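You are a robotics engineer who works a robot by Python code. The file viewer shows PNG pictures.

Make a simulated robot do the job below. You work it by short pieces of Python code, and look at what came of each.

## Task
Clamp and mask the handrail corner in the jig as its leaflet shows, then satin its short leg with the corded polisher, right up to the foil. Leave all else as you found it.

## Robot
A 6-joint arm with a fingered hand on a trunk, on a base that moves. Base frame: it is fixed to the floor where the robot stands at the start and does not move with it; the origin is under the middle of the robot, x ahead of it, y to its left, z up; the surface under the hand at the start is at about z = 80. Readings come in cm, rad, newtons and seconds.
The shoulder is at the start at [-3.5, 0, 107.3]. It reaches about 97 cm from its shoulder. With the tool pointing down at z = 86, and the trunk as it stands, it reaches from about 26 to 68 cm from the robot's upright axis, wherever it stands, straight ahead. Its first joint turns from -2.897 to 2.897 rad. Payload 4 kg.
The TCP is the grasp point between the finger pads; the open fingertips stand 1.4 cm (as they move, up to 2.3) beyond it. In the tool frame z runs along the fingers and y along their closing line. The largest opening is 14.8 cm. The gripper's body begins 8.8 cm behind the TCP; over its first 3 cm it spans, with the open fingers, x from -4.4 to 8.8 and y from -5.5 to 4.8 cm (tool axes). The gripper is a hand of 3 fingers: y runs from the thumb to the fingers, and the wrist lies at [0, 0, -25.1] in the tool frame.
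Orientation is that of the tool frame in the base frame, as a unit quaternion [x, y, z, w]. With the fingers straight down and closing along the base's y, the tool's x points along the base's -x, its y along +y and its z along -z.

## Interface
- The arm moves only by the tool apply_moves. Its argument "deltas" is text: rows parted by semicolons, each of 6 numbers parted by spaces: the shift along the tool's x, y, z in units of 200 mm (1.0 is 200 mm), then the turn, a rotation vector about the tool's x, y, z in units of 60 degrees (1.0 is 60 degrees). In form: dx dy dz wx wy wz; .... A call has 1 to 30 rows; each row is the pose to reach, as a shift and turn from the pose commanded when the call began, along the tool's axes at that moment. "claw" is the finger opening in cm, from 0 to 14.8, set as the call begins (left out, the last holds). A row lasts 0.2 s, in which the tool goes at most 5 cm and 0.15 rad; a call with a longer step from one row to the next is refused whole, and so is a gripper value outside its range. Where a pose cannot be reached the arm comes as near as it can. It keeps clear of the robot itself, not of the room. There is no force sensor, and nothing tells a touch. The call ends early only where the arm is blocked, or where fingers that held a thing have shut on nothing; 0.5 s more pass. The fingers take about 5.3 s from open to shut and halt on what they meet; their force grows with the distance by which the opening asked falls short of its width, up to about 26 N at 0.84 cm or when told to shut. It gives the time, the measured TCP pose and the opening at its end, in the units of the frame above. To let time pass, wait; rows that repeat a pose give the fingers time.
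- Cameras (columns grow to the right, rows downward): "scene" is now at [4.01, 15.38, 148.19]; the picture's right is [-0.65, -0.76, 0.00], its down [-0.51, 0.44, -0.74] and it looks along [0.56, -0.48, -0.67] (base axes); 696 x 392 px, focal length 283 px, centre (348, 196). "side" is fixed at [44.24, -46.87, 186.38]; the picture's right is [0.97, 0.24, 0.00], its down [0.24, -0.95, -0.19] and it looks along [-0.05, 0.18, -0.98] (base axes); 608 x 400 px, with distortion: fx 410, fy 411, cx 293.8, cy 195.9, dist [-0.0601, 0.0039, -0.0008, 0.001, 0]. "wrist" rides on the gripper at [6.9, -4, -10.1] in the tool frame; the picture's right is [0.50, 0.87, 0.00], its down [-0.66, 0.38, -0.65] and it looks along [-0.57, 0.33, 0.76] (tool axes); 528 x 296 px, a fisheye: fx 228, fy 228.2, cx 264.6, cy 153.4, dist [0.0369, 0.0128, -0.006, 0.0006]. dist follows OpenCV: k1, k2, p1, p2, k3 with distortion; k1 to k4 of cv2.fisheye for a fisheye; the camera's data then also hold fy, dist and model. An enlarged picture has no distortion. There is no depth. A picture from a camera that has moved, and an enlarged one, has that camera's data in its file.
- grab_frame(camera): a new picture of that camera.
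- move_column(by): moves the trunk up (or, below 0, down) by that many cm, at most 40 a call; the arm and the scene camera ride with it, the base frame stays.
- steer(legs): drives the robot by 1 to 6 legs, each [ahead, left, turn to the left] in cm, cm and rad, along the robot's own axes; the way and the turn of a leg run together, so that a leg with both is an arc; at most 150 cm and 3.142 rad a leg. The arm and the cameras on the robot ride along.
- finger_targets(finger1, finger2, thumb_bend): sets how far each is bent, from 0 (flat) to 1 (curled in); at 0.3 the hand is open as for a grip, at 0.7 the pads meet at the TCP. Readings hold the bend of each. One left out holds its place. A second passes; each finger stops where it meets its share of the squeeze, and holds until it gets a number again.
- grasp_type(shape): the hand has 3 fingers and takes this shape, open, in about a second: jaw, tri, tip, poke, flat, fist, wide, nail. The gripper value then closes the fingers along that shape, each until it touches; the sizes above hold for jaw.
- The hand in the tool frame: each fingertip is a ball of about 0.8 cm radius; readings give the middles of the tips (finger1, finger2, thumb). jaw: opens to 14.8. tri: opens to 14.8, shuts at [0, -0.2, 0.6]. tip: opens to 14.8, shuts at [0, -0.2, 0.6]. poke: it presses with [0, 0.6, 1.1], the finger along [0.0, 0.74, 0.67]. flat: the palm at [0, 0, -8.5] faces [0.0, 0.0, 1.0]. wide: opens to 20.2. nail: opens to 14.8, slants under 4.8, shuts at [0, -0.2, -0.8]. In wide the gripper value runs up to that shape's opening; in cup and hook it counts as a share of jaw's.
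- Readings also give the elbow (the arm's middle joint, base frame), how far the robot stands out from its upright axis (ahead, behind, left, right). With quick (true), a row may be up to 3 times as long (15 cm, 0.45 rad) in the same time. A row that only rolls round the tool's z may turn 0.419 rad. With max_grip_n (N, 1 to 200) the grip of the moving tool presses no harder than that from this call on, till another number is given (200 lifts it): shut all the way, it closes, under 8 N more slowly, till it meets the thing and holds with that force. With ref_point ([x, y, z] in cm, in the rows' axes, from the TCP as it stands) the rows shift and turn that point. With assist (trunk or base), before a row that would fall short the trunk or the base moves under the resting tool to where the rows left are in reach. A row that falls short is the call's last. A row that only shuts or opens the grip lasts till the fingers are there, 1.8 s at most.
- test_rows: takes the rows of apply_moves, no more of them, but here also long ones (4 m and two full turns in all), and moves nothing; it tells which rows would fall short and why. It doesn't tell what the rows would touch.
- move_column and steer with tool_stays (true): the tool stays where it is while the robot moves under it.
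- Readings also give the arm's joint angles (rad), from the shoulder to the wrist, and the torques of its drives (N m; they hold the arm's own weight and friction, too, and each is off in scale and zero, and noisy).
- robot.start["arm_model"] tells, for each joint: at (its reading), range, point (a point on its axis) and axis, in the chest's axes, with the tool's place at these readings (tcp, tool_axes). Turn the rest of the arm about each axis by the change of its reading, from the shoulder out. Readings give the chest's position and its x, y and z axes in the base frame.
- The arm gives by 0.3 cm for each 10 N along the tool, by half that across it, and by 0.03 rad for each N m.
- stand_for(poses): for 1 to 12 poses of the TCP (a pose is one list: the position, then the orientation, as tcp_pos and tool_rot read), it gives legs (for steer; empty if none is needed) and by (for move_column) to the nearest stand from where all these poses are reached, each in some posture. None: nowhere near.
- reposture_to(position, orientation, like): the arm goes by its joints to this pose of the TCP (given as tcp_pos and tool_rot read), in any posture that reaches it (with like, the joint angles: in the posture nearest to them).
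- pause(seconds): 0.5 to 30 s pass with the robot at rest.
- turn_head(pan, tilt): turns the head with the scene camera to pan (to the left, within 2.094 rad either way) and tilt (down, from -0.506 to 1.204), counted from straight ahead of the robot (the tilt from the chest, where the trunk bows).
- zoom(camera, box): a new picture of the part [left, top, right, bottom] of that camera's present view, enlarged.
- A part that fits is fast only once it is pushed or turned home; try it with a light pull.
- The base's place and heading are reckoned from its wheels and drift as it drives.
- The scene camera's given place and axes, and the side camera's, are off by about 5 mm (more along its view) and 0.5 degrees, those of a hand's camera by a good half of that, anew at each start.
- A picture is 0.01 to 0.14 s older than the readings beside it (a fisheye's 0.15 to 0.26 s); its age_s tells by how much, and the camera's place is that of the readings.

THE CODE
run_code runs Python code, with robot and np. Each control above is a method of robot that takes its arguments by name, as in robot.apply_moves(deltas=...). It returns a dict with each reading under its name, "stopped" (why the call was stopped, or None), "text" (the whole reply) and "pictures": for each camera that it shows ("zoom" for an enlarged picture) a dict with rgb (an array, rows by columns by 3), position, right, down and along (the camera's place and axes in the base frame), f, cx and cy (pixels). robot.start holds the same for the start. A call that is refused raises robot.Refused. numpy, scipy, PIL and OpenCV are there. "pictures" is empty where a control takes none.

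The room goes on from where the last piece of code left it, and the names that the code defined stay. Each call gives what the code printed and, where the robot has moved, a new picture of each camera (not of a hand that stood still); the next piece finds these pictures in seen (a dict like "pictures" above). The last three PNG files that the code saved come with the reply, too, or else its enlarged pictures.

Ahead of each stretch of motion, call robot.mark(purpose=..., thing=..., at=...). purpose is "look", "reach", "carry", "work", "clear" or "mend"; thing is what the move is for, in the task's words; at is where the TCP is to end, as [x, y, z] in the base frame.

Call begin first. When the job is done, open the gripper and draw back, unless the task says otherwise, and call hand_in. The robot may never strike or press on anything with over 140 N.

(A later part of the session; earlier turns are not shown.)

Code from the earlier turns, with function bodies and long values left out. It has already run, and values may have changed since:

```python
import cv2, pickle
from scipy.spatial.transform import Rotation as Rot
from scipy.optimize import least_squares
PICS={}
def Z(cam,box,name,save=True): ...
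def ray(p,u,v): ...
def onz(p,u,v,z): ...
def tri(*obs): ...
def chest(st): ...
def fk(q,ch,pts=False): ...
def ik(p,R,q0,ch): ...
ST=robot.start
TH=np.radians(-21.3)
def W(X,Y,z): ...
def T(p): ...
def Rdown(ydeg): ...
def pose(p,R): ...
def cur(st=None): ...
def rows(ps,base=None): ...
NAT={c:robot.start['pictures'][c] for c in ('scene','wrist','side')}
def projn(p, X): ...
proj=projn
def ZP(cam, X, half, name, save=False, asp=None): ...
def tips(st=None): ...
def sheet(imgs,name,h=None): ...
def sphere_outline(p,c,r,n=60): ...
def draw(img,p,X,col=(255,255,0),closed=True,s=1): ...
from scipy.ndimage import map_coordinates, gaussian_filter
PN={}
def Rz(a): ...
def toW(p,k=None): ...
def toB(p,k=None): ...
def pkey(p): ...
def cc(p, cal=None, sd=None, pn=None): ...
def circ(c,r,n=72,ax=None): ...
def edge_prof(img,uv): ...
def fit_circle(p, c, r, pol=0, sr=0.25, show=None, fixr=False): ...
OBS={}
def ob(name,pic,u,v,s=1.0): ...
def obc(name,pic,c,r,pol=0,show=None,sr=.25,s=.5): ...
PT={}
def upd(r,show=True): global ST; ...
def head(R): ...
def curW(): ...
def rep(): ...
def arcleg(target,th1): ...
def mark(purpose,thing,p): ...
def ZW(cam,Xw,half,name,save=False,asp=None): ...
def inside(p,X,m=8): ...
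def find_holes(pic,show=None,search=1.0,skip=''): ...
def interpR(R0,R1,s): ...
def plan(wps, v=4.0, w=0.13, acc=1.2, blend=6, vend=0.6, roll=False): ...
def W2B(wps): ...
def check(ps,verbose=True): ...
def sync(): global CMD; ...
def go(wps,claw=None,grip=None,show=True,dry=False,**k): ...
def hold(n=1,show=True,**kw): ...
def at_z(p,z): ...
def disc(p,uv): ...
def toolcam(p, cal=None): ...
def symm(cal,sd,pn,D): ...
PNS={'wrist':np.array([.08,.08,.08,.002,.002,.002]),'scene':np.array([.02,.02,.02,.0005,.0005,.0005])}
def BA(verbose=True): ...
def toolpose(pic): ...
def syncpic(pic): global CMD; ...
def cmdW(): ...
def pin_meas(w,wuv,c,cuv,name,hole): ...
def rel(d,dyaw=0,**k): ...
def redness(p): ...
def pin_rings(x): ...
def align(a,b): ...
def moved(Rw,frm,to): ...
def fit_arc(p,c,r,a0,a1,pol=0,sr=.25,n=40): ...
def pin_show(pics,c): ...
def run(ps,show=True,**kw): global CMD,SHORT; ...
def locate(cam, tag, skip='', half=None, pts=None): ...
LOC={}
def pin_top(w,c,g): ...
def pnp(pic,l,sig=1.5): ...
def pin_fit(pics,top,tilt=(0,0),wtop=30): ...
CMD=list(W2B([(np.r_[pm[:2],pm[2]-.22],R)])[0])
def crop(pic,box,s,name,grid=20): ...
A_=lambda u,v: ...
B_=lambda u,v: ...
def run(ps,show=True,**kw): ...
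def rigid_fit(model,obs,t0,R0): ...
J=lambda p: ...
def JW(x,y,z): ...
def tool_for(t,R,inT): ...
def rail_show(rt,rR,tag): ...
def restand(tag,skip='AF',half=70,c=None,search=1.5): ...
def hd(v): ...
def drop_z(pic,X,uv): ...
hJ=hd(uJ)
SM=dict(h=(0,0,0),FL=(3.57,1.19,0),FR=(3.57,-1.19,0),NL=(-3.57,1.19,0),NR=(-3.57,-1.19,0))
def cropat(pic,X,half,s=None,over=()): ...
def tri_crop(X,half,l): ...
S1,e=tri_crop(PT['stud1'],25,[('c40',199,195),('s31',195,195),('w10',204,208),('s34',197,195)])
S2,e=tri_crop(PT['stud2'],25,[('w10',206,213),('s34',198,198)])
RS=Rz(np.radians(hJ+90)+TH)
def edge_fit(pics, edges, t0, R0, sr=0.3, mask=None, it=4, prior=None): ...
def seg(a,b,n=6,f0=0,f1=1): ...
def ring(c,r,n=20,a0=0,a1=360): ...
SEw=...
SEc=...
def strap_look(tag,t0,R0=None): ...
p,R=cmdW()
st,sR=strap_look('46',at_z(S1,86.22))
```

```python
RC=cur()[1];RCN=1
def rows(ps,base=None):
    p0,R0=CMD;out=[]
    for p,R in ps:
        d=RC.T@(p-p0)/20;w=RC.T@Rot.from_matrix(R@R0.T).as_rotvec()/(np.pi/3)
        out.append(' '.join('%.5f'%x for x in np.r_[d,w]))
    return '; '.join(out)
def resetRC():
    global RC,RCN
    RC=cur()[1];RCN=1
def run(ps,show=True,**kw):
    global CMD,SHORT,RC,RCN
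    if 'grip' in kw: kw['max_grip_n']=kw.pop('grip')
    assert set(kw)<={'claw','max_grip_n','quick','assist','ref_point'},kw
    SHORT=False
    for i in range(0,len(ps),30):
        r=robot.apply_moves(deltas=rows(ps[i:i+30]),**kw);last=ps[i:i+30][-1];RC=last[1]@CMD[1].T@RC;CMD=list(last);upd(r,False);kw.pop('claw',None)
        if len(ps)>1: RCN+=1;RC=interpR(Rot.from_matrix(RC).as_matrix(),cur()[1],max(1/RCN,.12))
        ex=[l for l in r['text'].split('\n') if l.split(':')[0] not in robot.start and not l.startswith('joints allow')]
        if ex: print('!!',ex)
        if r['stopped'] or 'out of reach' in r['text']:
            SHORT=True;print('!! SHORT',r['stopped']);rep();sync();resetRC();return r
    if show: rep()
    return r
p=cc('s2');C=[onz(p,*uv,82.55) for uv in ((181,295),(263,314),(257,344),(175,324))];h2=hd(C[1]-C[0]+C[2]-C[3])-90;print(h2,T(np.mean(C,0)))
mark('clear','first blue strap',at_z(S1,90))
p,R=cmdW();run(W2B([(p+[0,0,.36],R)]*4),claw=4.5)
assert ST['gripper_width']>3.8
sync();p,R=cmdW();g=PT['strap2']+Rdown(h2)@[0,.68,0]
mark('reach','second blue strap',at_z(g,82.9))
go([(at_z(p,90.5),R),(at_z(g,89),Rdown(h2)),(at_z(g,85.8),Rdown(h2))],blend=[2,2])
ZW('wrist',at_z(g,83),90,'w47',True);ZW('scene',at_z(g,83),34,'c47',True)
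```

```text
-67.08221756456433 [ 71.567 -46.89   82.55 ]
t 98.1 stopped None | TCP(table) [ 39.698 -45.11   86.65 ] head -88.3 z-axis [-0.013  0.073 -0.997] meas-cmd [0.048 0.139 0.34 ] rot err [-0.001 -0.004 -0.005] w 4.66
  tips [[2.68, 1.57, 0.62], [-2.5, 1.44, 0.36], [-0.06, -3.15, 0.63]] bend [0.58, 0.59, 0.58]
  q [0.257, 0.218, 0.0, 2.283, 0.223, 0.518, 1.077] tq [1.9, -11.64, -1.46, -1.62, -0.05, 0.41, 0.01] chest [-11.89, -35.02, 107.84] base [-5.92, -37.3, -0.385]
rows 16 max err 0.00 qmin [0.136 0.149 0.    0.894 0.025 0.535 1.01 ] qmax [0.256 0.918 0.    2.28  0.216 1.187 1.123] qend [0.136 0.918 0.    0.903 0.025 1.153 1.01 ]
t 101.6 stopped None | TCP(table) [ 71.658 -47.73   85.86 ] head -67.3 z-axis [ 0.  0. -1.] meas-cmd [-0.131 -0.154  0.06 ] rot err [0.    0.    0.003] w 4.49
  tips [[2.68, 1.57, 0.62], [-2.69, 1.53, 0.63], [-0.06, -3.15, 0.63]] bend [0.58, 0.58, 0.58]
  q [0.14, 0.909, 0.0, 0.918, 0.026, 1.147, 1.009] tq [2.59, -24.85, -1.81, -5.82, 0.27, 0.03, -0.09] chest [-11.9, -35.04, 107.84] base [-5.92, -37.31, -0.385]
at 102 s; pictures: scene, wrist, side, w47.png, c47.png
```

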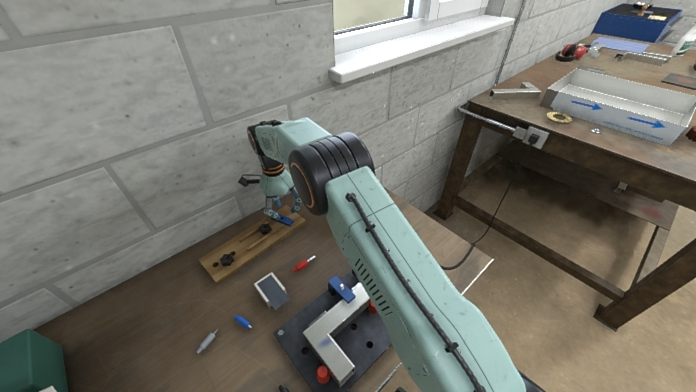

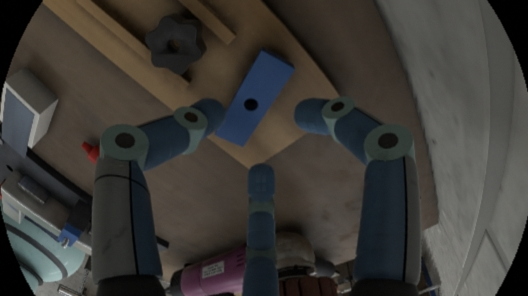

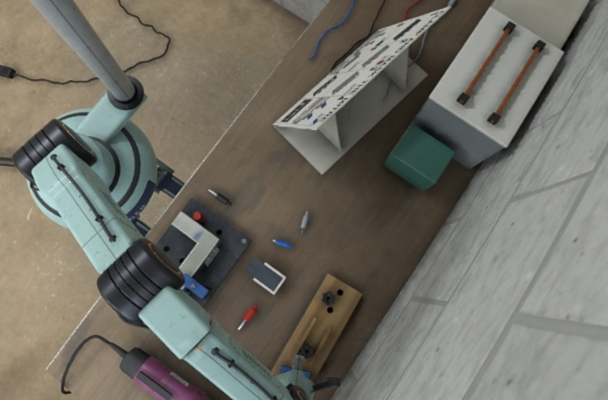

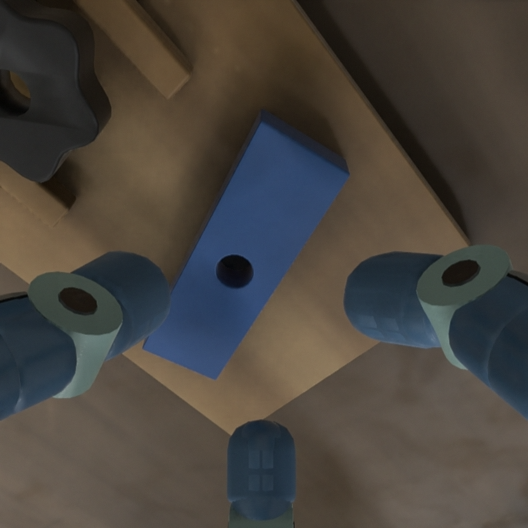

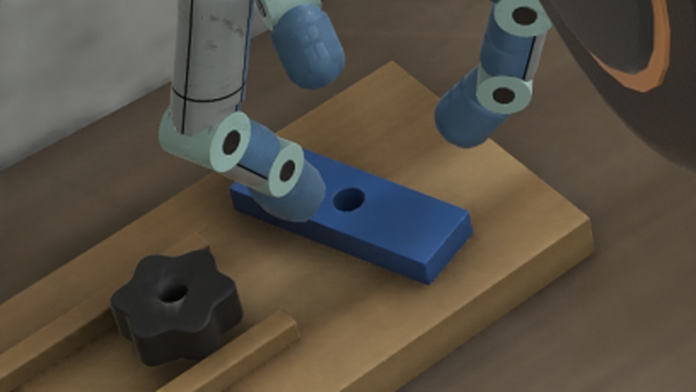

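```python
R2=Rz(np.radians(h2+90)+TH)
obs=[('w47','h',235,271.5),('w47','FL',261,121),('w47','FLb',262,110),('w47','FR',349,175),('w47','NL',143,348),('w47','NR',215,380),('c47','h',348.5,199.5),('c47','NL',426,264),('c47','NLb',429,284),('c47','NR',469,212),('c47','FL',230,186)]
st,sR=rigid_fit(SM,obs,PT['strap2'],R2);print(T(st),Rot.from_matrix(R2.T@sR).as_rotvec())
h2=hd(sR[:,0])-90;R2=Rz(np.radians(h2+90)+TH);st=onz(cc('c47'),348.5,199.5,82.55)
pnp('w47',[(st+R2@SM[n],(u,v)) for pic,n,u,v in obs if pic=='w47'])
t,R=toolpose('w47');print(T(t),T(st),R.T@(st-t))
syncpic('w47');g=st+Rdown(h2)@[0,.68,0]
go([(at_z(g,84.3),Rdown(h2)),(at_z(g,82.95),Rdown(h2))],v=1.1,blend=.5)
ZW('wrist',at_z(g,82.6),90,'w48',True)
```

```text
res [0.03 0.02 0.04 0.03 0.05 0.03 0.06 0.   0.03 0.06 0.01]
[ 71.494 -46.903  82.7  ] [-0.001 -0.014 -0.001]
pn [ 0.069 -0.112 -0.069  0.001  0.     0.   ] res [-0.3 -0.5  0.4  0.2 -0.3 -0.1  0.7 -0.2 -0.8  0.4  0.4 -0.4]
[ 71.788 -47.789  86.025] [ 71.608 -46.894  82.55 ] [ 0.171 -0.896  3.476]
rows 4 max err 0.00 qmin [0.134 0.922 0.    0.902 0.025 1.111 1.011] qmax [0.138 0.959 0.    0.904 0.026 1.147 1.012] qend [0.134 0.959 0.    0.904 0.025 1.111 1.012]
t 102.8 stopped None | TCP(table) [ 71.683 -47.27   83.05 ] head -67.4 z-axis [ 0.001 -0.002 -1.   ] meas-cmd [-0.189  0.251  0.1  ] rot err [-0.002 -0.     0.004] w 4.57
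  tips [[2.68, 1.57, 0.62], [-2.56, 1.54, 0.69], [-0.06, -3.15, 0.63]] bend [0.58, 0.58, 0.58]
  q [0.131, 0.953, 0.0, 0.911, 0.023, 1.108, 1.019] tq [1.12, -21.38, -1.58, -3.58, 0.37, -0.16, 0.01] chest [-11.96, -35.01, 107.84] base [-5.93, -37.3, -0.385]
at 103 s; pictures: scene, wrist, side, w48.png
```

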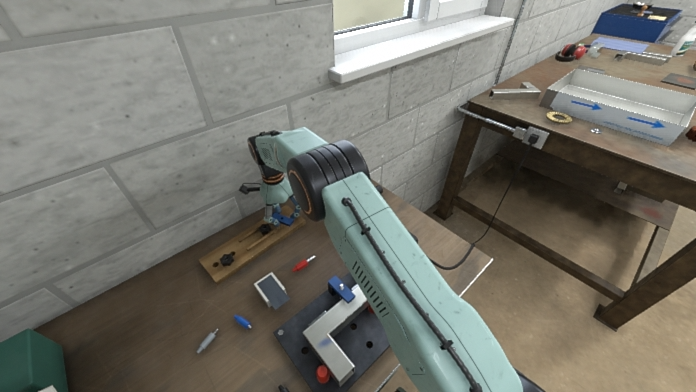

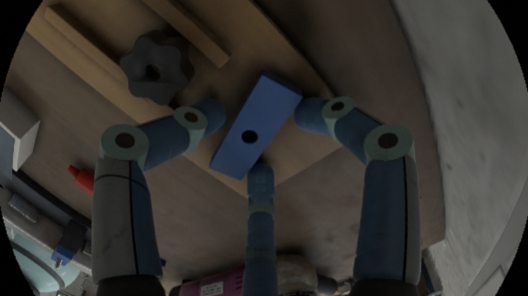

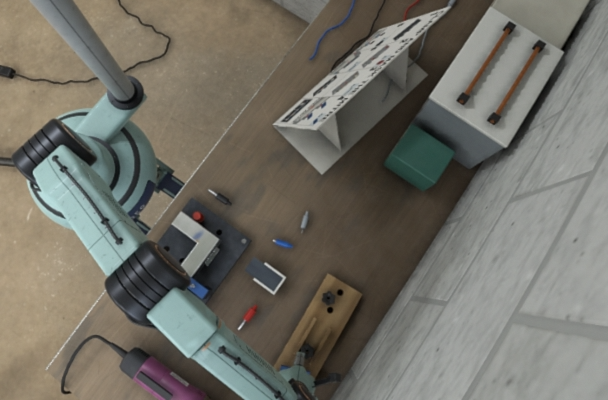

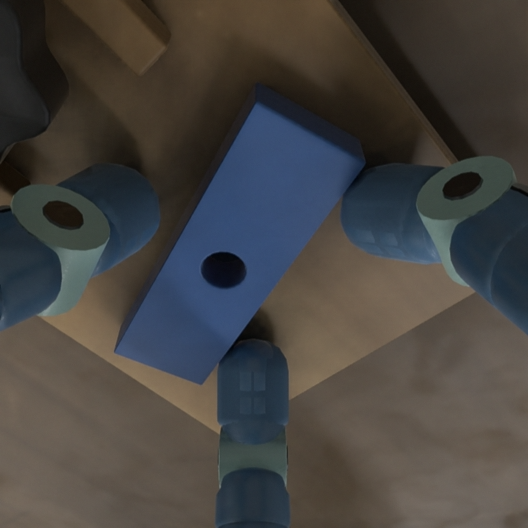

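```python
run([(CMD[0]+[0,0,.08],CMD[1])]*8,claw=0,grip=6)
ZW('wrist',at_z(g,82.6),90,'w49')
t,R=toolpose('w49');st,sR=edge_fit(['w49'],SEw,t+R@[.1,-.75,.35],R2,sr=.4,it=5);print(R.T@(st-t),Rot.from_matrix(R2.T@sR).as_rotvec())
```

```text
t 105.7 stopped None | TCP(table) [ 71.73  -47.445  82.94 ] head -67.3 z-axis [ 0.     0.004 -1.   ] meas-cmd [-0.142  0.076 -0.09 ] rot err [0.004 0.002 0.002] w 3.45
  tips [[1.7, 1.09, 0.43], [-1.56, 1.0, 0.43], [-0.03, -2.56, 0.47]] bend [0.64, 0.65, 0.6]
  q [0.136, 0.956, 0.0, 0.909, 0.031, 1.11, 1.009] tq [1.83, -22.09, -1.69, -4.79, 0.23, -0.47, 0.0] chest [-11.95, -35.01, 107.84] base [-5.92, -37.3, -0.385]
median res 0.005
[ 0.092 -0.853  0.095] [-0.009 -0.011 -0.004]
at 106 s; pictures: scene, wrist, side, fit.png
```

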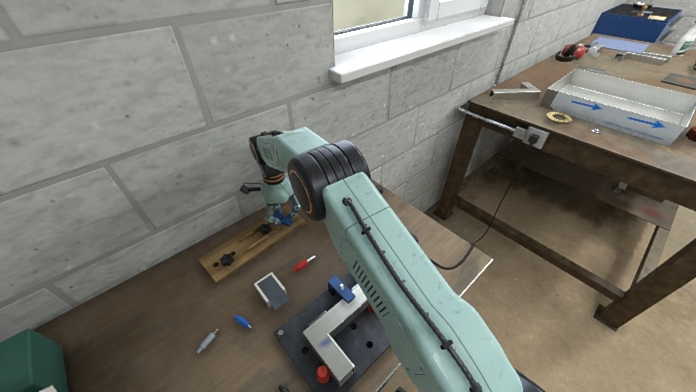

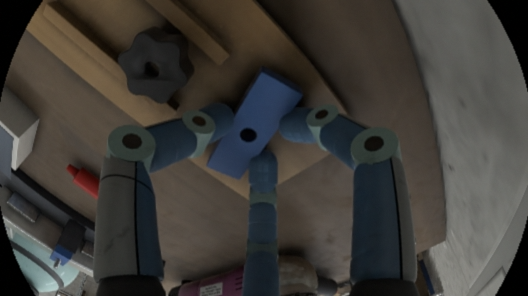

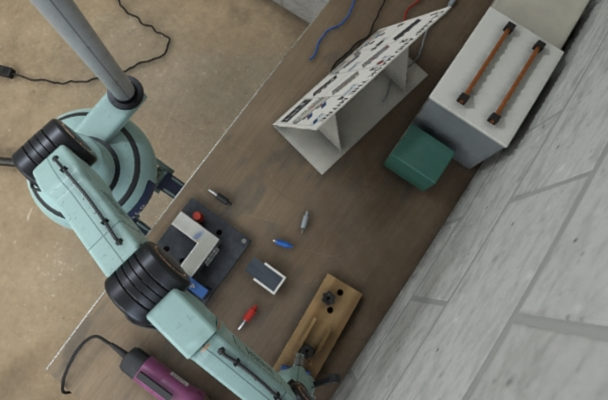

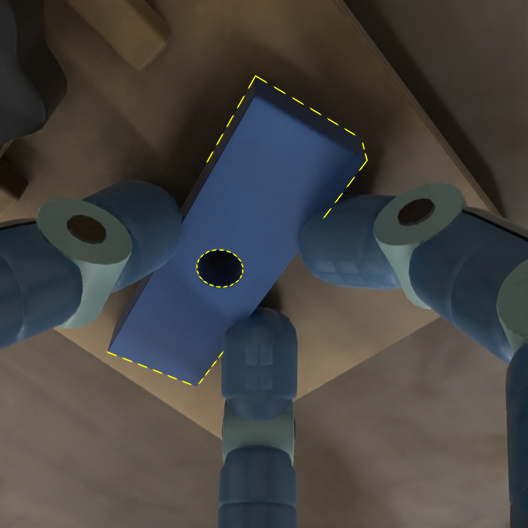

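```python
IT=(R.T@(st-t)+[0,0,-.1],R.T@sR);sync();p,R=cmdW();pE,RE=tool_for(S2+[0,0,.92+.7],RS,IT)
mark('carry','second blue strap onto its stud',at_z(pE,86.5))
go([(at_z(p,90),R),(at_z(pE,91.3),RE),(pE,RE)],v=3.5,acc=.8,vend=.4,blend=[3.5,.9])
t,R=curW();st,sR=strap_look('50',t+R@IT[0],R@IT[1]);print(T(S2))
```

```text
rows 20 max err 0.00 qmin [0.135 0.164 0.    0.9   0.03  0.603 1.011] qmax [0.428 0.951 0.    2.209 0.139 1.185 1.074] qend [0.426 0.195 0.    2.209 0.139 0.603 1.012]
t 110.1 stopped None | TCP(table) [ 39.591 -53.005  89.1  ] head -89.7 z-axis [-0.011  0.016 -1.   ] meas-cmd [ 0.179 -0.029 -0.286] rot err [ 0.002 -0.002  0.001] w 3.35
  tips [[1.71, 0.86, 0.46], [-1.52, 0.84, 0.34], [-0.02, -2.6, 0.67]] bend [0.64, 0.65, 0.6]
  q [0.429, 0.204, 0.0, 2.206, 0.141, 0.6, 1.007] tq [2.17, -14.24, -1.73, -4.07, 0.11, 0.15, -0.02] chest [-11.89, -35.04, 107.84] base [-5.92, -37.3, -0.385]
wrist holes G pn [-0.068  0.191 -0.022 -0.002 -0.001 -0.   ] res [-0.1  0.2]
scene holes BCDEGH pn [-0.005 -0.002 -0.004 -0.     0.     0.001] res [-0.1 -0.1 -0.1  0.1 -0.  -0.2 -0.2  0.1 -0.1 -0.1  0.5  0.2]
median res 0.008
strap [ 39.427 -52.05   89.038] [-0.062  0.013 -0.027] hole bottom [ 39.414 -52.107  88.12 ]
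[ 39.5   -52.123  87.783]
at 110 s; pictures: scene, wrist, side, fit.png
```

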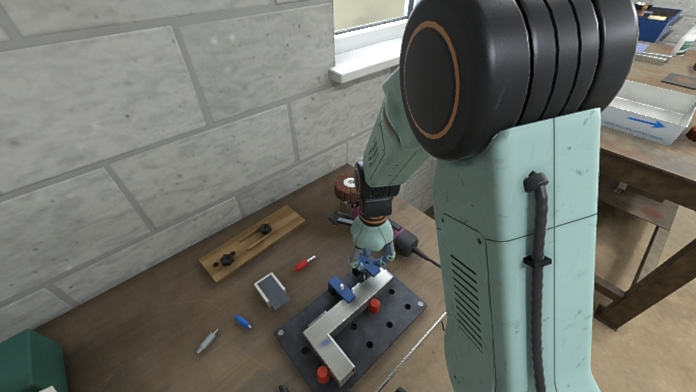

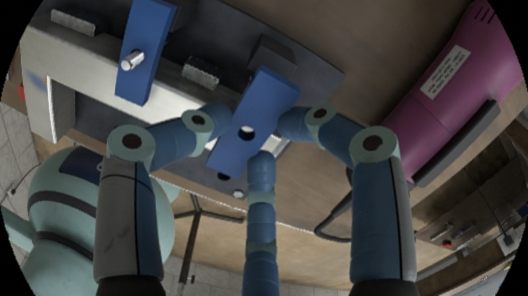

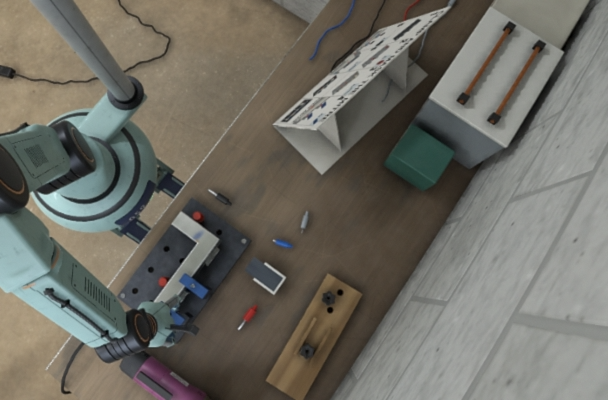

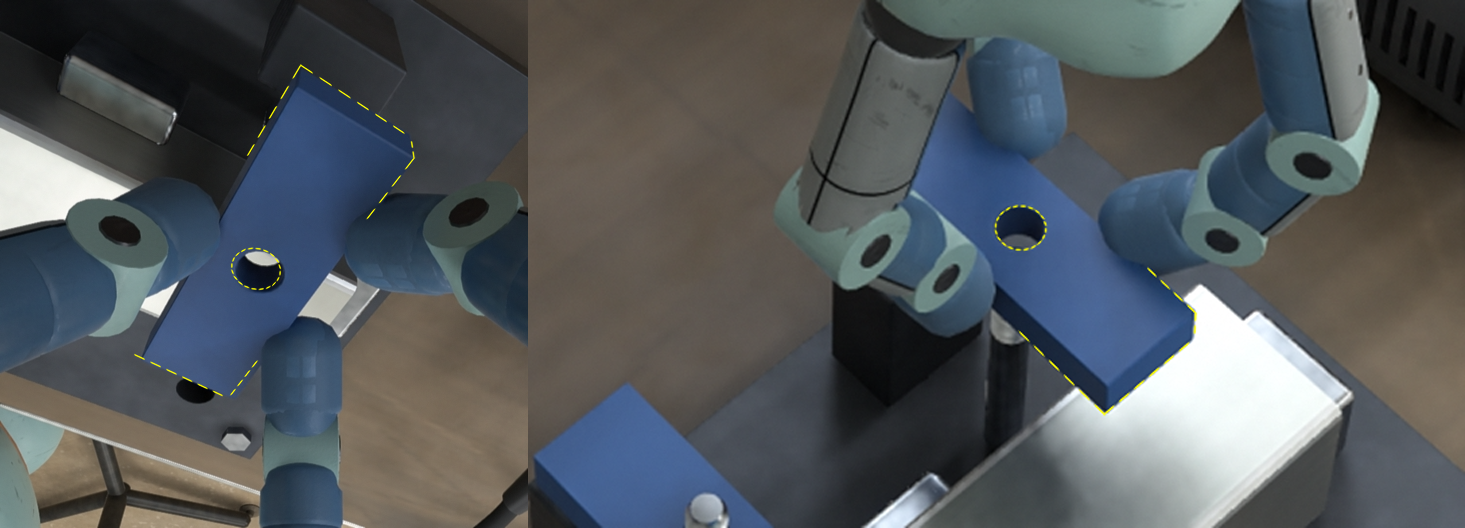

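```python
SEw=ring((0,0,0),.49)+seg(SM['FLb'],SM['FRb'])+seg(SM['NL'],SM['NR'])+seg(SM['FR'],SM['NR'],4,0,.22)+seg(SM['FLb'],SM['NLb'],5,0,.3)+seg(SM['FLb'],SM['NLb'],4,.8,.95)+seg(SM['FR'],SM['FRb'],2)
st,sR=edge_fit(['w50','c50'],{'w50':SEw,'c50':SEc},st,sR);print(T(st),Rot.from_matrix(RS.T@sR).as_rotvec(),T(st+sR@SM['hb']))
hb=st+sR@SM['hb']
assert np.linalg.norm((hb-S2)[:2])<.25
sync();Rw=interpR(np.eye(3),RS@sR.T,.8)
go([moved(Rw,hb,S2+[0,0,.22]),moved(Rw,hb,S2+[0,0,-.55])],v=.4,w=.03,blend=.02)
st,sR=strap_look('51',S2+[0,0,.4])
```

```text
median res 0.005
[ 39.429 -52.139  89.069] [ 0.006  0.008 -0.046] [ 39.422 -52.134  88.149]
rows 4 max err 0.00 qmin [0.421 0.205 0.    2.207 0.14  0.565 0.975] qmax [0.423 0.223 0.    2.213 0.144 0.591 0.991] qend [0.421 0.223 0.    2.213 0.144 0.565 0.975]
t 111.4 stopped None | TCP(table) [ 39.652 -52.885  88.24 ] head -87.3 z-axis [-0.008  0.01  -1.   ] meas-cmd [-0.043  0.098  0.051] rot err [-0.001 -0.003 -0.006] w 3.35
  tips [[1.71, 0.86, 0.46], [-1.52, 0.84, 0.34], [-0.02, -2.6, 0.67]] bend [0.64, 0.65, 0.6]
  q [0.421, 0.22, 0.0, 2.215, 0.14, 0.567, 0.974] tq [2.41, -14.05, -1.37, -4.32, 0.26, 0.08, -0.1] chest [-11.9, -35.04, 107.84] base [-5.92, -37.3, -0.385]
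wrist holes CEG pn [-0.149  0.069  0.033 -0.001 -0.001 -0.001] res [ 0.   0.1 29.3 12.6 -0.3 -0.3]
scene holes BCDEGH pn [-0.005 -0.005 -0.007  0.     0.     0.001] res [-0.2 -0.2  0.1  0.3 -0.2 -0.2 -0.1  0.1 -0.1 -0.1  0.5  0.2]
median res 0.007
strap [ 39.564 -52.009  88.036] [-0.088  0.002  0.011] hole bottom [ 39.563 -52.09   87.12 ]
at 111 s; pictures: scene, wrist, side, fit.png
```

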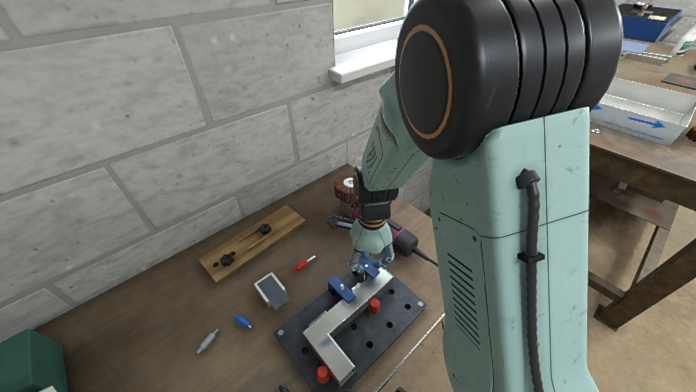

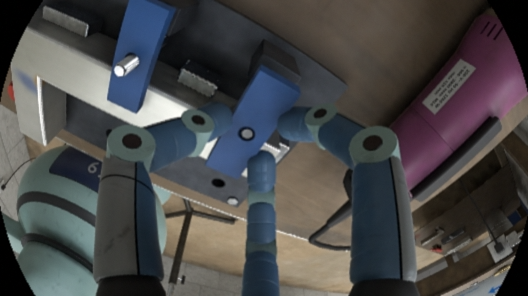

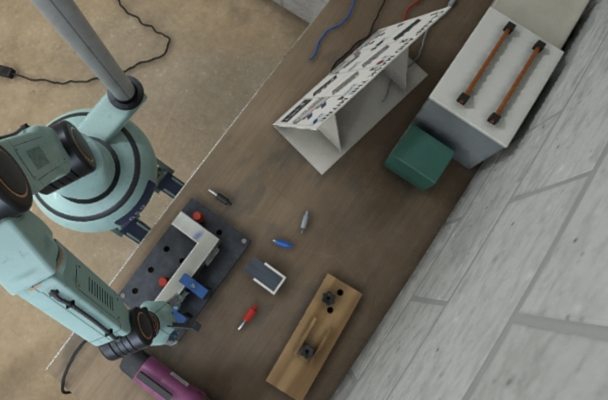

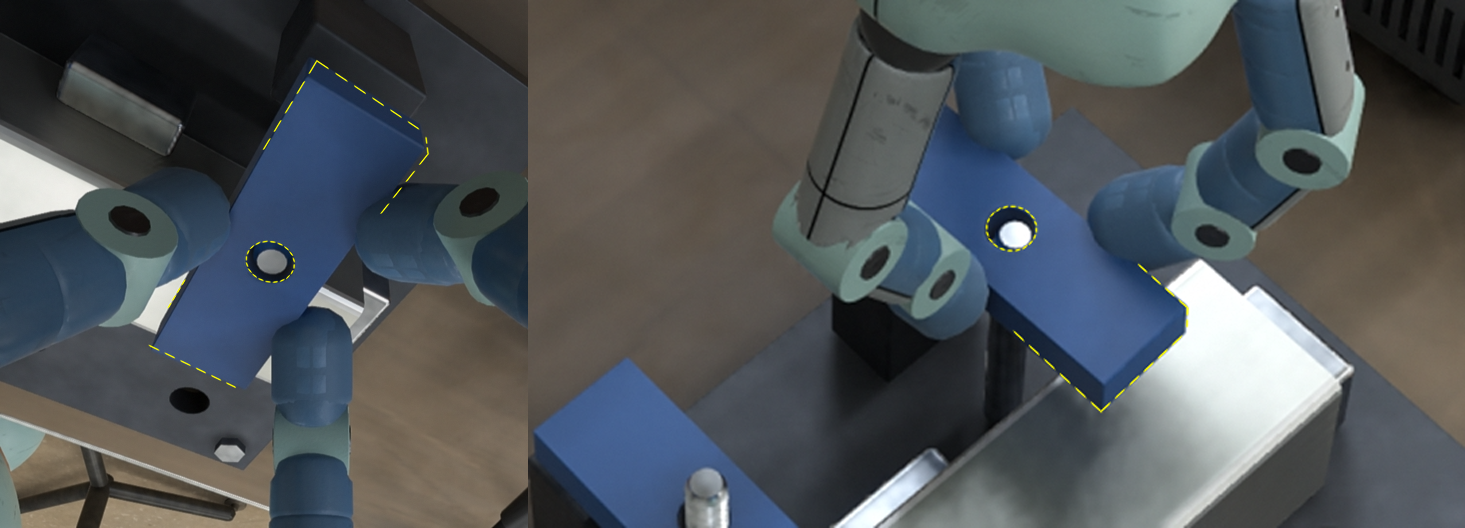

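```python
sync();p,R=cmdW();go([(p+W(-.03,-.05,-.3),R),(at_z(p+W(-.04,-.07,0),86.55),R)],v=.55,blend=.1)
mark('clear','second blue strap',at_z(S2,90))
p,R=cmdW();run(W2B([(p+[0,0,.2],R)]*3),claw=4.5)
assert ST['gripper_width']>3.9
sync();p,R=cmdW();g=PT['knob1']
mark('reach','first star knob',at_z(g,83.6))
go([(at_z(p,91),R),(at_z(g,90),Rdown(25)),(at_z(g,86.8),Rdown(28))],blend=[2,2],w=.145)
ZW('wrist',at_z(g,83.5),70,'w52',True);ZW('scene',at_z(g,83),25,'c52',True);ZW('side',(S1+S2)/2,45,'s52',True)
```

```text
rows 4 max err 0.00 qmin [0.416 0.231 0.    2.216 0.142 0.522 0.965] qmax [0.418 0.261 0.    2.221 0.15  0.556 0.973] qend [0.416 0.261 0.    2.221 0.15  0.522 0.965]
t 112.5 stopped None | TCP(table) [ 39.563 -53.016  86.65 ] head -87.4 z-axis [-0.004  0.009 -1.   ] meas-cmd [-0.049 -0.061  0.1  ] rot err [-0.001  0.004  0.002] w 3.4
  tips [[1.69, 0.95, 0.45], [-1.52, 0.84, 0.34], [0.05, -2.5, 0.44]] bend [0.64, 0.65, 0.6]
  q [0.421, 0.258, 0.0, 2.222, 0.152, 0.522, 0.96] tq [2.65, -13.07, -1.79, -3.06, 0.24, -0.05, -0.05] chest [-11.91, -35.03, 107.84] base [-5.92, -37.3, -0.385]
t 113.6 stopped None | TCP(table) [ 39.364 -53.029  86.6  ] head -87.3 z-axis [-0.008  0.01  -1.   ] meas-cmd [-0.247 -0.074 -0.15 ] rot err [ 0.  0. -0.] w 4.42
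  tips [[2.4, 1.38, 0.48], [-2.28, 1.39, 0.51], [0.03, -2.99, 0.46]] bend [0.6, 0.6, 0.57]
  q [0.421, 0.255, 0.0, 2.227, 0.152, 0.52, 0.96] tq [2.24, -14.24, -1.74, -2.95, 0.08, 0.23, -0.04] chest [-11.9, -35.03, 107.84] base [-5.92, -37.3, -0.385]
rows 21 max err 0.00 qmin [-0.176  0.165  0.     1.154 -0.034  0.537 -0.314] qmax [0.425 0.777 0.    2.224 0.147 1.076 0.974] qend [-0.176  0.777  0.     1.163 -0.034  1.036 -0.314]
t 118.3 stopped None | TCP(table) [ 68.226 -27.638  86.79 ] head 28.0 z-axis [ 0.004  0.005 -1.   ] meas-cmd [ 0.267 -0.096 -0.01 ] rot err [-0.006  0.002 -0.001] w 4.54
  tips [[2.52, 1.5, 0.51], [-2.6, 1.58, 0.58], [0.03, -2.99, 0.46]] bend [0.58, 0.58, 0.57]
  q [-0.171, 0.777, 0.0, 1.157, -0.03, 1.037, -0.321] tq [0.84, -24.31, -1.42, -5.64, 0.2, 0.0, -0.01] chest [-11.9, -35.04, 107.84] base [-5.92, -37.3, -0.385]
at 118 s; pictures: scene, wrist, side, w52.png, c52.png, s52.png
```

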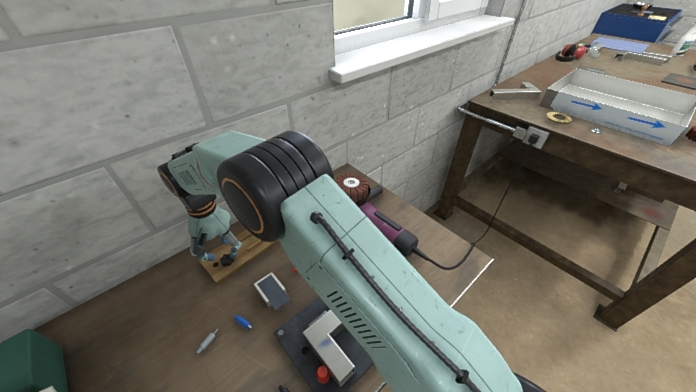

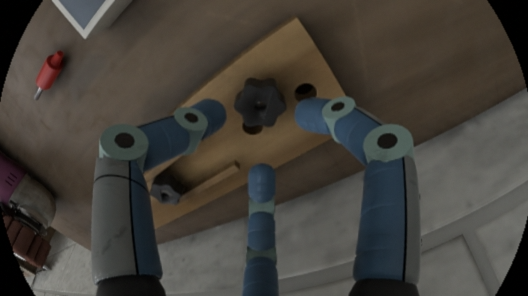

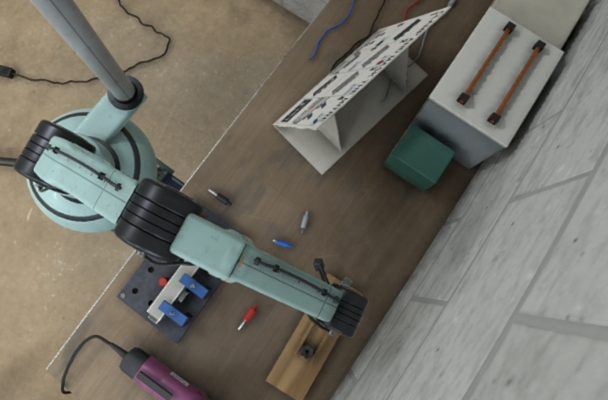

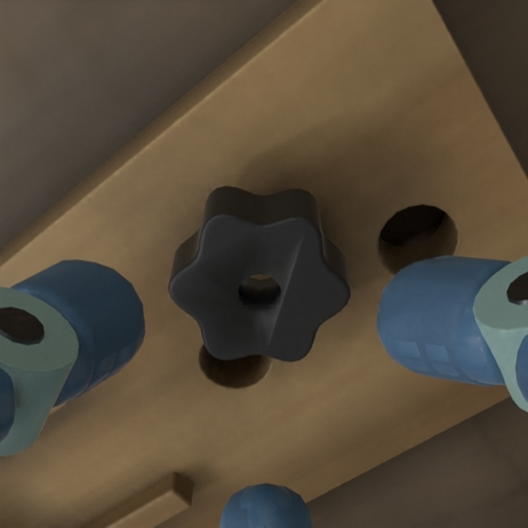

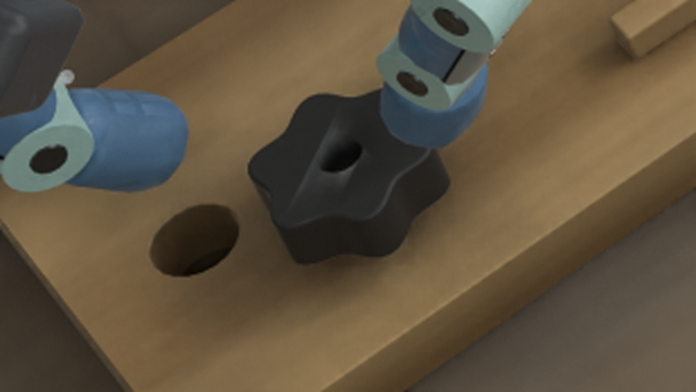

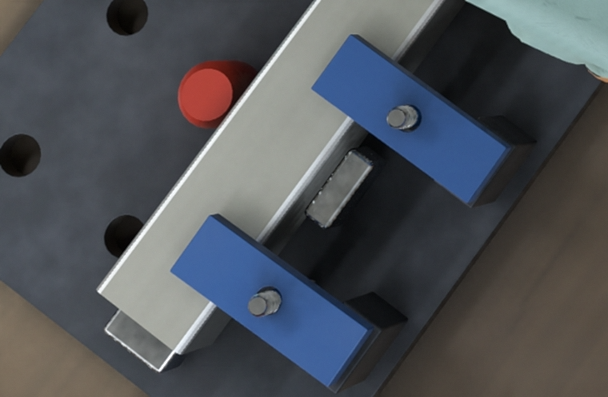

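```python
p=cc('w52');L=np.array([onz(p,*uv,83.6) for uv in ((169,287),(217,217),(301,219),(350,293),(295,360),(220,359))]);c=L.mean(0);print(T(c),np.linalg.norm(L-c,axis=1),[hd(l-c)%60 for l in L],T(onz(p,260,291,83.66)))
print(T(tri((cc('w52'),260,291),(cc('c52'),342,157))[0]),drop_z('w52',L[1],(222,188)),drop_z('w52',L[2],(301,190)))
KH=1.15
def star(th): return (1.635+.185*np.cos(6*th))[:,None]*np.c_[np.cos(th),np.sin(th),0*th]
def knob_edges(pic,t,R):
    p=cc(pic);cam=R.T@(p['position']-t);X=star(np.radians(np.arange(0,361,5.)));E=[]
    a=p['rgb'].astype(int);blue=cv2.dilate((((a[...,2]-a[...,0])>20)|((a[...,1]-a[...,0])>16)).astype(np.uint8),np.ones((3,3),np.uint8))
    tp=toW(tips())
    for A,B in zip(X[:-1],X[1:]):
        n=np.cross(B-A,[0,0,1]);n/=np.linalg.norm(n);v=(cam-A)*[1,1,0];v/=np.linalg.norm(v);rad=A/np.linalg.norm(A)
        if n@v>.15 and rad@v>.05: z=-KH
        elif n@v<-.15 and rad@v<.05: z=-.05
        else: continue
        w=t+R@(A+[0,0,z]);d=w-p['position'];d/=np.linalg.norm(d)
        if any(np.linalg.norm(np.cross(q-w,d))<1.05 and (q-w)@d<.3 for q in tp): continue
        E.append((A+[0,0,z],B+[0,0,z]))
    return E+ring((0,0,0),.41,12)
def knob_fit(pics,t,R,sr=.25):
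    for i in range(2): t,R=edge_fit(pics,{n:knob_edges(n,t,R) for n in pics},t,R,sr=sr if i==0 else .1,it=3)
    print('knob top',T(t),'axis',T(R[:,2]),'lobe',hd(R[:,0]),'hub end',T(t-2*R[:,2]));return t,R
kt,kR=knob_fit(['w52','c52'],at_z(c,83.66),Rz(TH+np.radians(58)))
```

```text
[ 68.049 -27.551  83.6  ] [1.764 1.731 1.714 1.803 1.771 1.783] [np.float64(53.77240824898094), np.float64(53.47593657340454), np.float64(0.08636117717654201), np.float64(57.163262945440124), np.float64(52.691287187249905), np.float64(59.828320234442415)] [ 68.009 -27.496  83.66 ]
[ 68.079 -27.518  83.437] 82.24455284687696 82.26586322009393
median res 0.013
median res 0.01
knob top [ 68.002 -27.48   83.563] axis [-0.07   0.097  0.993] lobe 54.59005553781072 hub end [ 68.142 -27.674  81.578]
at 118 s; pictures: fit.png
```

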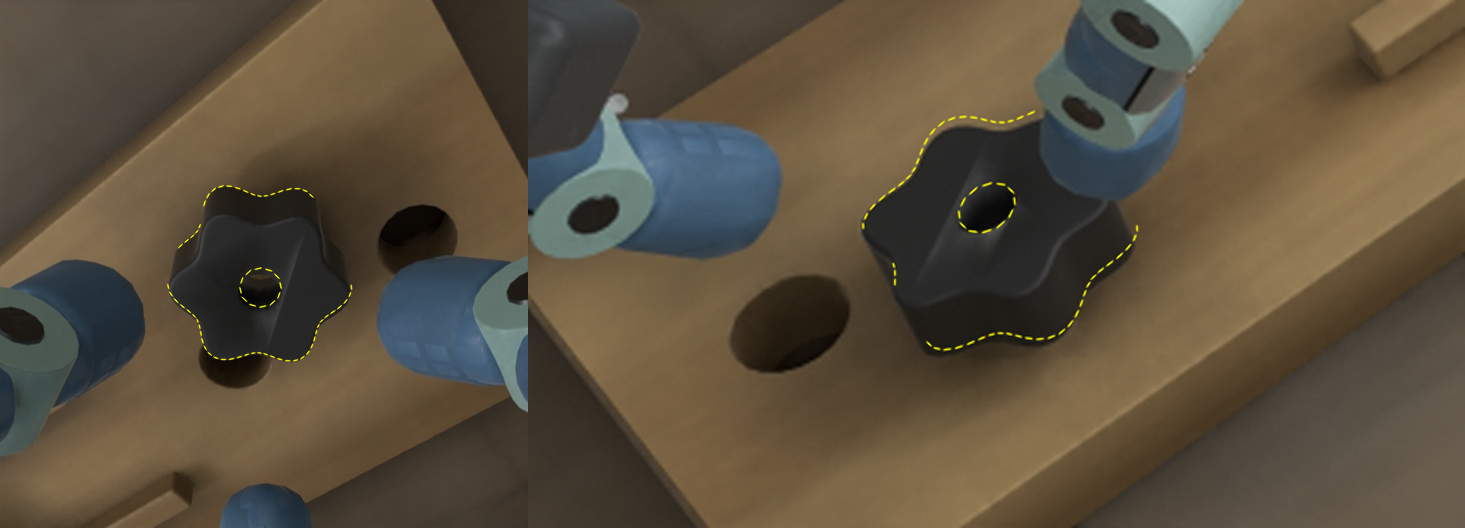

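```python
KH=1.27
def star(th): return (1.61+.18*np.cos(6*th))[:,None]*np.c_[np.cos(th),np.sin(th),0*th]
t,R=toolpose('w52');k=onz(cc('w52'),260,290,83.6);print(T(t),R.T@(k-t));syncpic('w52')
go([(at_z(k,85.2),Rdown(26)),(at_z(k,83.58),Rdown(26))],v=1.2,blend=.5)
ZW('wrist',at_z(k,83.3),65,'w53');t,R=toolpose('w53');kt,kR=knob_fit(['w53'],at_z(t,83.6),Rz(TH+np.radians(56)),.35);print(R.T@(kt-t))
```

```text
[ 68.444 -27.718  87.022] [ 0.384 -0.295  3.421]
rows 4 max err 0.00 qmin [-0.175  0.788  0.     1.149 -0.035  0.983 -0.308] qmax [-0.172  0.824  0.     1.168 -0.031  1.034 -0.278] qend [-0.175  0.824  0.     1.168 -0.035  0.983 -0.278]
t 119.5 stopped None | TCP(table) [ 67.67  -27.533  83.55 ] head 26.0 z-axis [ 0.  0. -1.] meas-cmd [-0.348 -0.031 -0.03 ] rot err [ 0.  0. -0.] w 4.54
  tips [[2.52, 1.5, 0.51], [-2.6, 1.58, 0.58], [0.03, -2.99, 0.46]] bend [0.58, 0.58, 0.57]
  q [-0.176, 0.812, 0.0, 1.19, -0.037, 0.972, -0.274] tq [1.24, -24.73, -1.55, -5.46, 0.16, 0.01, -0.09] chest [-11.89, -35.03, 107.84] base [-5.92, -37.3, -0.385]
median res 0.005
median res 0.006
knob top [ 67.882 -27.36   83.511] axis [-0.013  0.013  1.   ] lobe 55.126026910903356 hub end [ 67.909 -27.385  81.511]
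[0.038 0.05  0.136]
at 119 s; pictures: scene, wrist, side, fit.png
```

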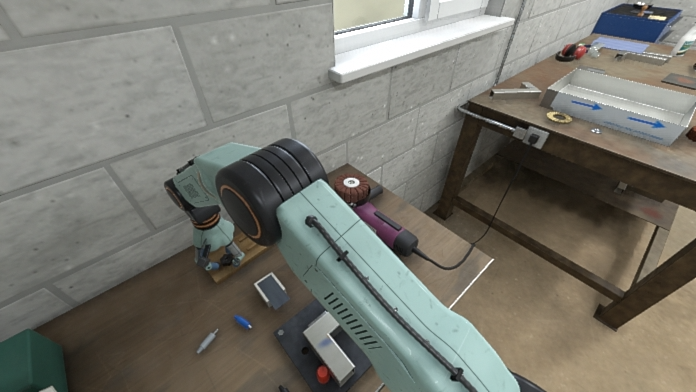

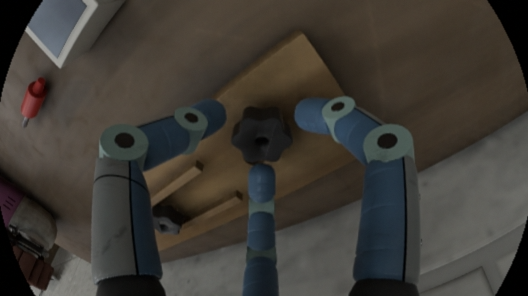

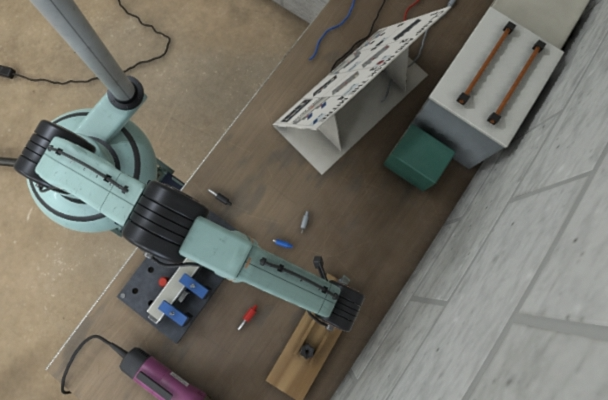

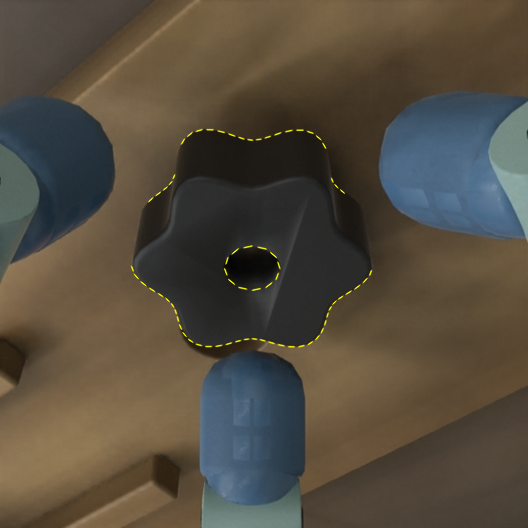

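```python
run([(CMD[0]-[0,0,.15],CMD[1])]*5,claw=0,grip=18)
assert 2.0<ST['gripper_width']<3.3
sync();p,R=cmdW()
mark('carry','first star knob onto its stud',at_z(S1,89.5))
a=at_z(p,90);b=at_z(S1,92.3)
go([(a,Rdown(36)),((a+b)/2+[0,0,1],Rdown(92)),(b,Rdown(148)),(at_z(S1,90.7),Rdown(148))],v=3.3,w=.145,acc=.8,vend=.4,blend=[3,4,.8])
def knob_look(tag,lobe=None,skip='AFD'):
    locate('wrist','w'+tag,skip=skip);locate('scene','c'+tag,skip='AF')
    t,R=curW();ZW('wrist',t-[0,0,.6],70,'w'+tag);ZW('scene',t-[0,0,1],24,'c'+tag,asp=.7);t,R=toolpose('w'+tag)
    kt,kR=knob_fit(['w'+tag],t+R@KT[0],R@KT[1],.25);print('  in tool',R.T@(kt-t),R.T@kR[:,2])
    return knob_fit(['w'+tag,'c'+tag],kt,kR,.2)
KT=(np.array([0,0,-.05]),Rdown(26).T@Rz(TH+np.radians(56)))
kt,kR=knob_look('54');print(T(S1))
```

```text
t 120.8 stopped None | TCP(table) [ 67.6   -27.378  83.34 ] head 26.0 z-axis [ 0.  0. -1.] meas-cmd [-0.419  0.124 -0.09 ] rot err [ 0.  0. -0.] w 2.63
  tips [[1.74, 0.95, 0.56], [-1.76, 1.15, 0.61], [0.01, -1.93, 0.51]] bend [0.64, 0.63, 0.63]
  q [-0.176, 0.813, 0.0, 1.192, -0.037, 0.97, -0.274] tq [0.82, -24.21, -1.39, -5.74, 0.17, 0.12, -0.02] chest [-11.9, -35.04, 107.84] base [-5.92, -37.3, -0.385]
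rows 23 max err 0.00 qmin [-0.18   0.064  0.     1.181 -0.036  0.584 -2.823] qmax [ 0.181  0.811  0.     2.296  0.055  1.054 -0.285] qend [ 0.181  0.095  0.     2.296  0.055  0.584 -2.823]
t 125.8 stopped None | TCP(table) [ 39.617 -44.155  90.79 ] head 148.0 z-axis [ 0.001 -0.007 -1.   ] meas-cmd [ 0.126 -0.072  0.09 ] rot err [0.004 0.006 0.001] w 2.64
  tips [[1.74, 0.95, 0.56], [-1.76, 1.15, 0.61], [0.01, -1.93, 0.51]] bend [0.64, 0.63, 0.63]
  q [0.178, 0.091, 0.0, 2.297, 0.047, 0.585, -2.813] tq [1.36, -12.9, -1.7, -3.81, 0.02, 0.0, 0.01] chest [-11.89, -35.04, 107.84] base [-5.92, -37.3, -0.385]
wrist holes BCE pn [-0.092  0.052 -0.023 -0.004 -0.001 -0.003] res [25.4  0.8 -0.4 -1.   0.1  0.2]
scene holes BCDEGH pn [-0.005 -0.004 -0.006  0.     0.     0.001] res [-0.1 -0.2  0.   0.3 -0.  -0.3 -0.2  0.1 -0.1 -0.1  0.4  0.1]
median res 0.004
median res 0.003
knob top [ 39.57  -43.988  91.47 ] axis [-0.009 -0.009  1.   ] lobe 178.4750264461205 hub end [ 39.587 -43.97   89.47 ]
  in tool [ 0.065  0.058 -0.47 ] [ 0.011 -0.003 -1.   ]
median res 0.014
median res 0.008
knob top [ 39.53  -43.847  91.249] axis [ 0.    -0.05   0.999] lobe 178.75321513920483 hub end [ 39.529 -43.748  89.251]
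[ 39.49  -44.083  87.777]
at 126 s; pictures: scene, wrist, side, fit.png
```

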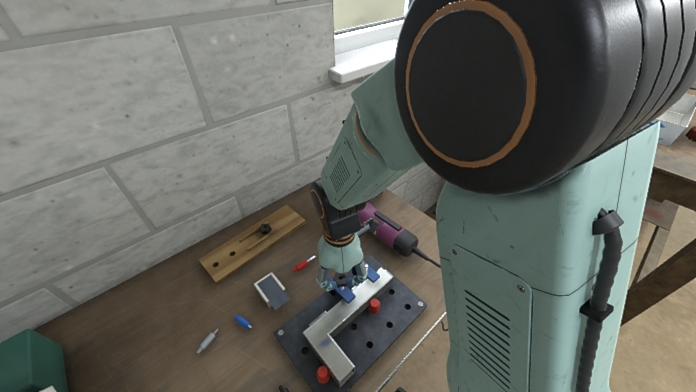

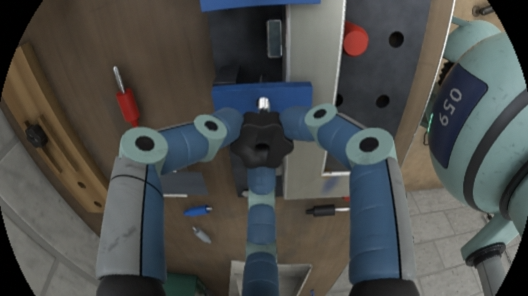

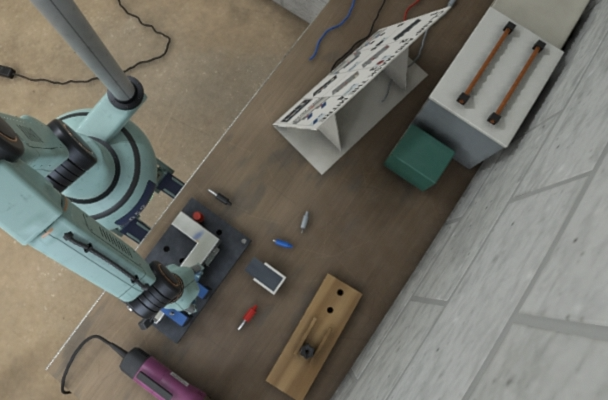

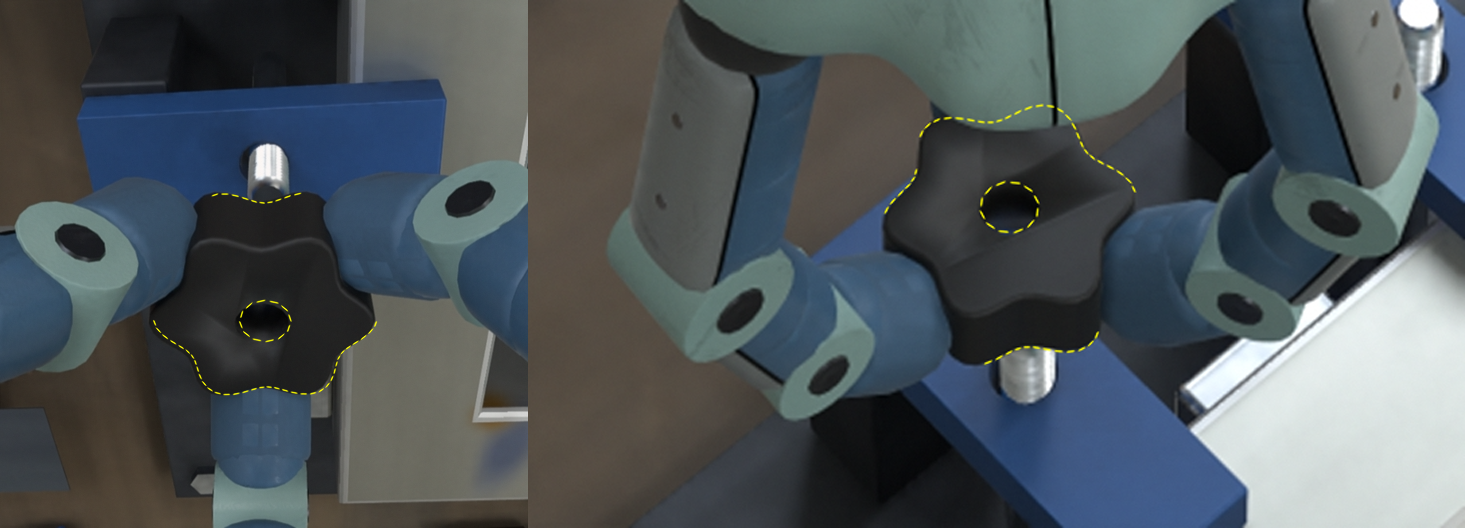

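```python
import itertools
def solve_loc(key):
    obs=LOC[key];sg=PNS[key[0]]*(1.3 if key[0]=='wrist' else 3);best=(1e9,)
    for m in range(len(obs),max(0,len(obs)-3),-1):
        for sub in itertools.combinations(obs,m):
            f=lambda x:np.concatenate([(proj(cc(n,pn={key:x}),X)[0]-uv)/.7 for n,X,uv,k in sub]+[x/sg])
            s=least_squares(f,np.zeros(6),x_scale=sg,max_nfev=4);c=s.cost+5*(len(obs)-m)
            if c<best[0]: best=(c,s,sub)
        if best[0]<5*(len(obs)-m+1): break
    PN[key]=best[1].x;print(key[0],'used',''.join(o[3] for o in best[2]),'of',''.join(o[3] for o in obs),best[1].x,best[1].fun[:-6].round(1))
def locate(cam,tag,skip=''):
    NAT.pop(cam,None);obs=[]
    for k in 'ABCDEFGH':
        if k in skip: continue
        n=NAT.get(cam) or robot.grab_frame(camera=cam)['pictures'][cam];NAT[cam]=n
        X=toB(PT['h'+k]);d=X-n['position']
        if not inside(n,X,12) or d@n['along']/np.linalg.norm(d)<.5: continue
        nm=tag+k;ZW(cam,PT['h'+k],40 if cam=='wrist' else 30,nm)
        o=find_holes(nm,search=.4,skip='ABCDEFGH'.replace(k,''))
        if o: obs.append((nm,PT['h'+k],np.array(OBS.pop(('h'+k,nm))[:2]),k))
    if not obs: print('no holes',cam);return
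    key=pkey(PICS[obs[0][0]]);LOC[key]=obs;solve_loc(key)
solve_loc(pkey(PICS['w54']))
def knob_tri(tag):
    t,R=toolpose('w'+tag);kt,kR=knob_fit(['w'+tag],t+R@KT[0],R@KT[1],.2);pw=cc('w'+tag);uw=proj(pw,kt)[0]
    pc=cc('c'+tag);c,r,e=fit_circle(pc,kt,.41,1,.25);x,e2=tri((pw,*uw),(pc,*proj(pc,c)[0]))
    print('tri',T(x),e2,'r',r,'in tool',R.T@(x-t),'TCP',T(t));return x,kR
KT=(np.array([0.03,0.07,-.43]),KT[1])
kt,kR=knob_tri('54');print(T(S1))
p=cc('w54');print('stud in wrist',proj(p,[S1,S1-[0,0,1.55]]))
```

```text
wrist used CE of BCE [-0.074  0.051  0.058 -0.001 -0.001 -0.   ] [ 0.1  0.1 -0.2 -0.1]
median res 0.004
median res 0.003
knob top [ 39.552 -43.965  91.381] axis [-0.01  -0.006  1.   ] lobe 178.29640161865117 hub end [ 39.571 -43.952  89.381]
tri [ 39.545 -43.845  91.223] [0.02, 0.02] r 0.4120481900979565 in tool [-0.034  0.131 -0.311] TCP [ 39.639 -43.944  90.912]
[ 39.49  -44.083  87.777]
stud in wrist [[267.172 198.111]
 [267.552 159.119]]
at 126 s; pictures: fit.png
```

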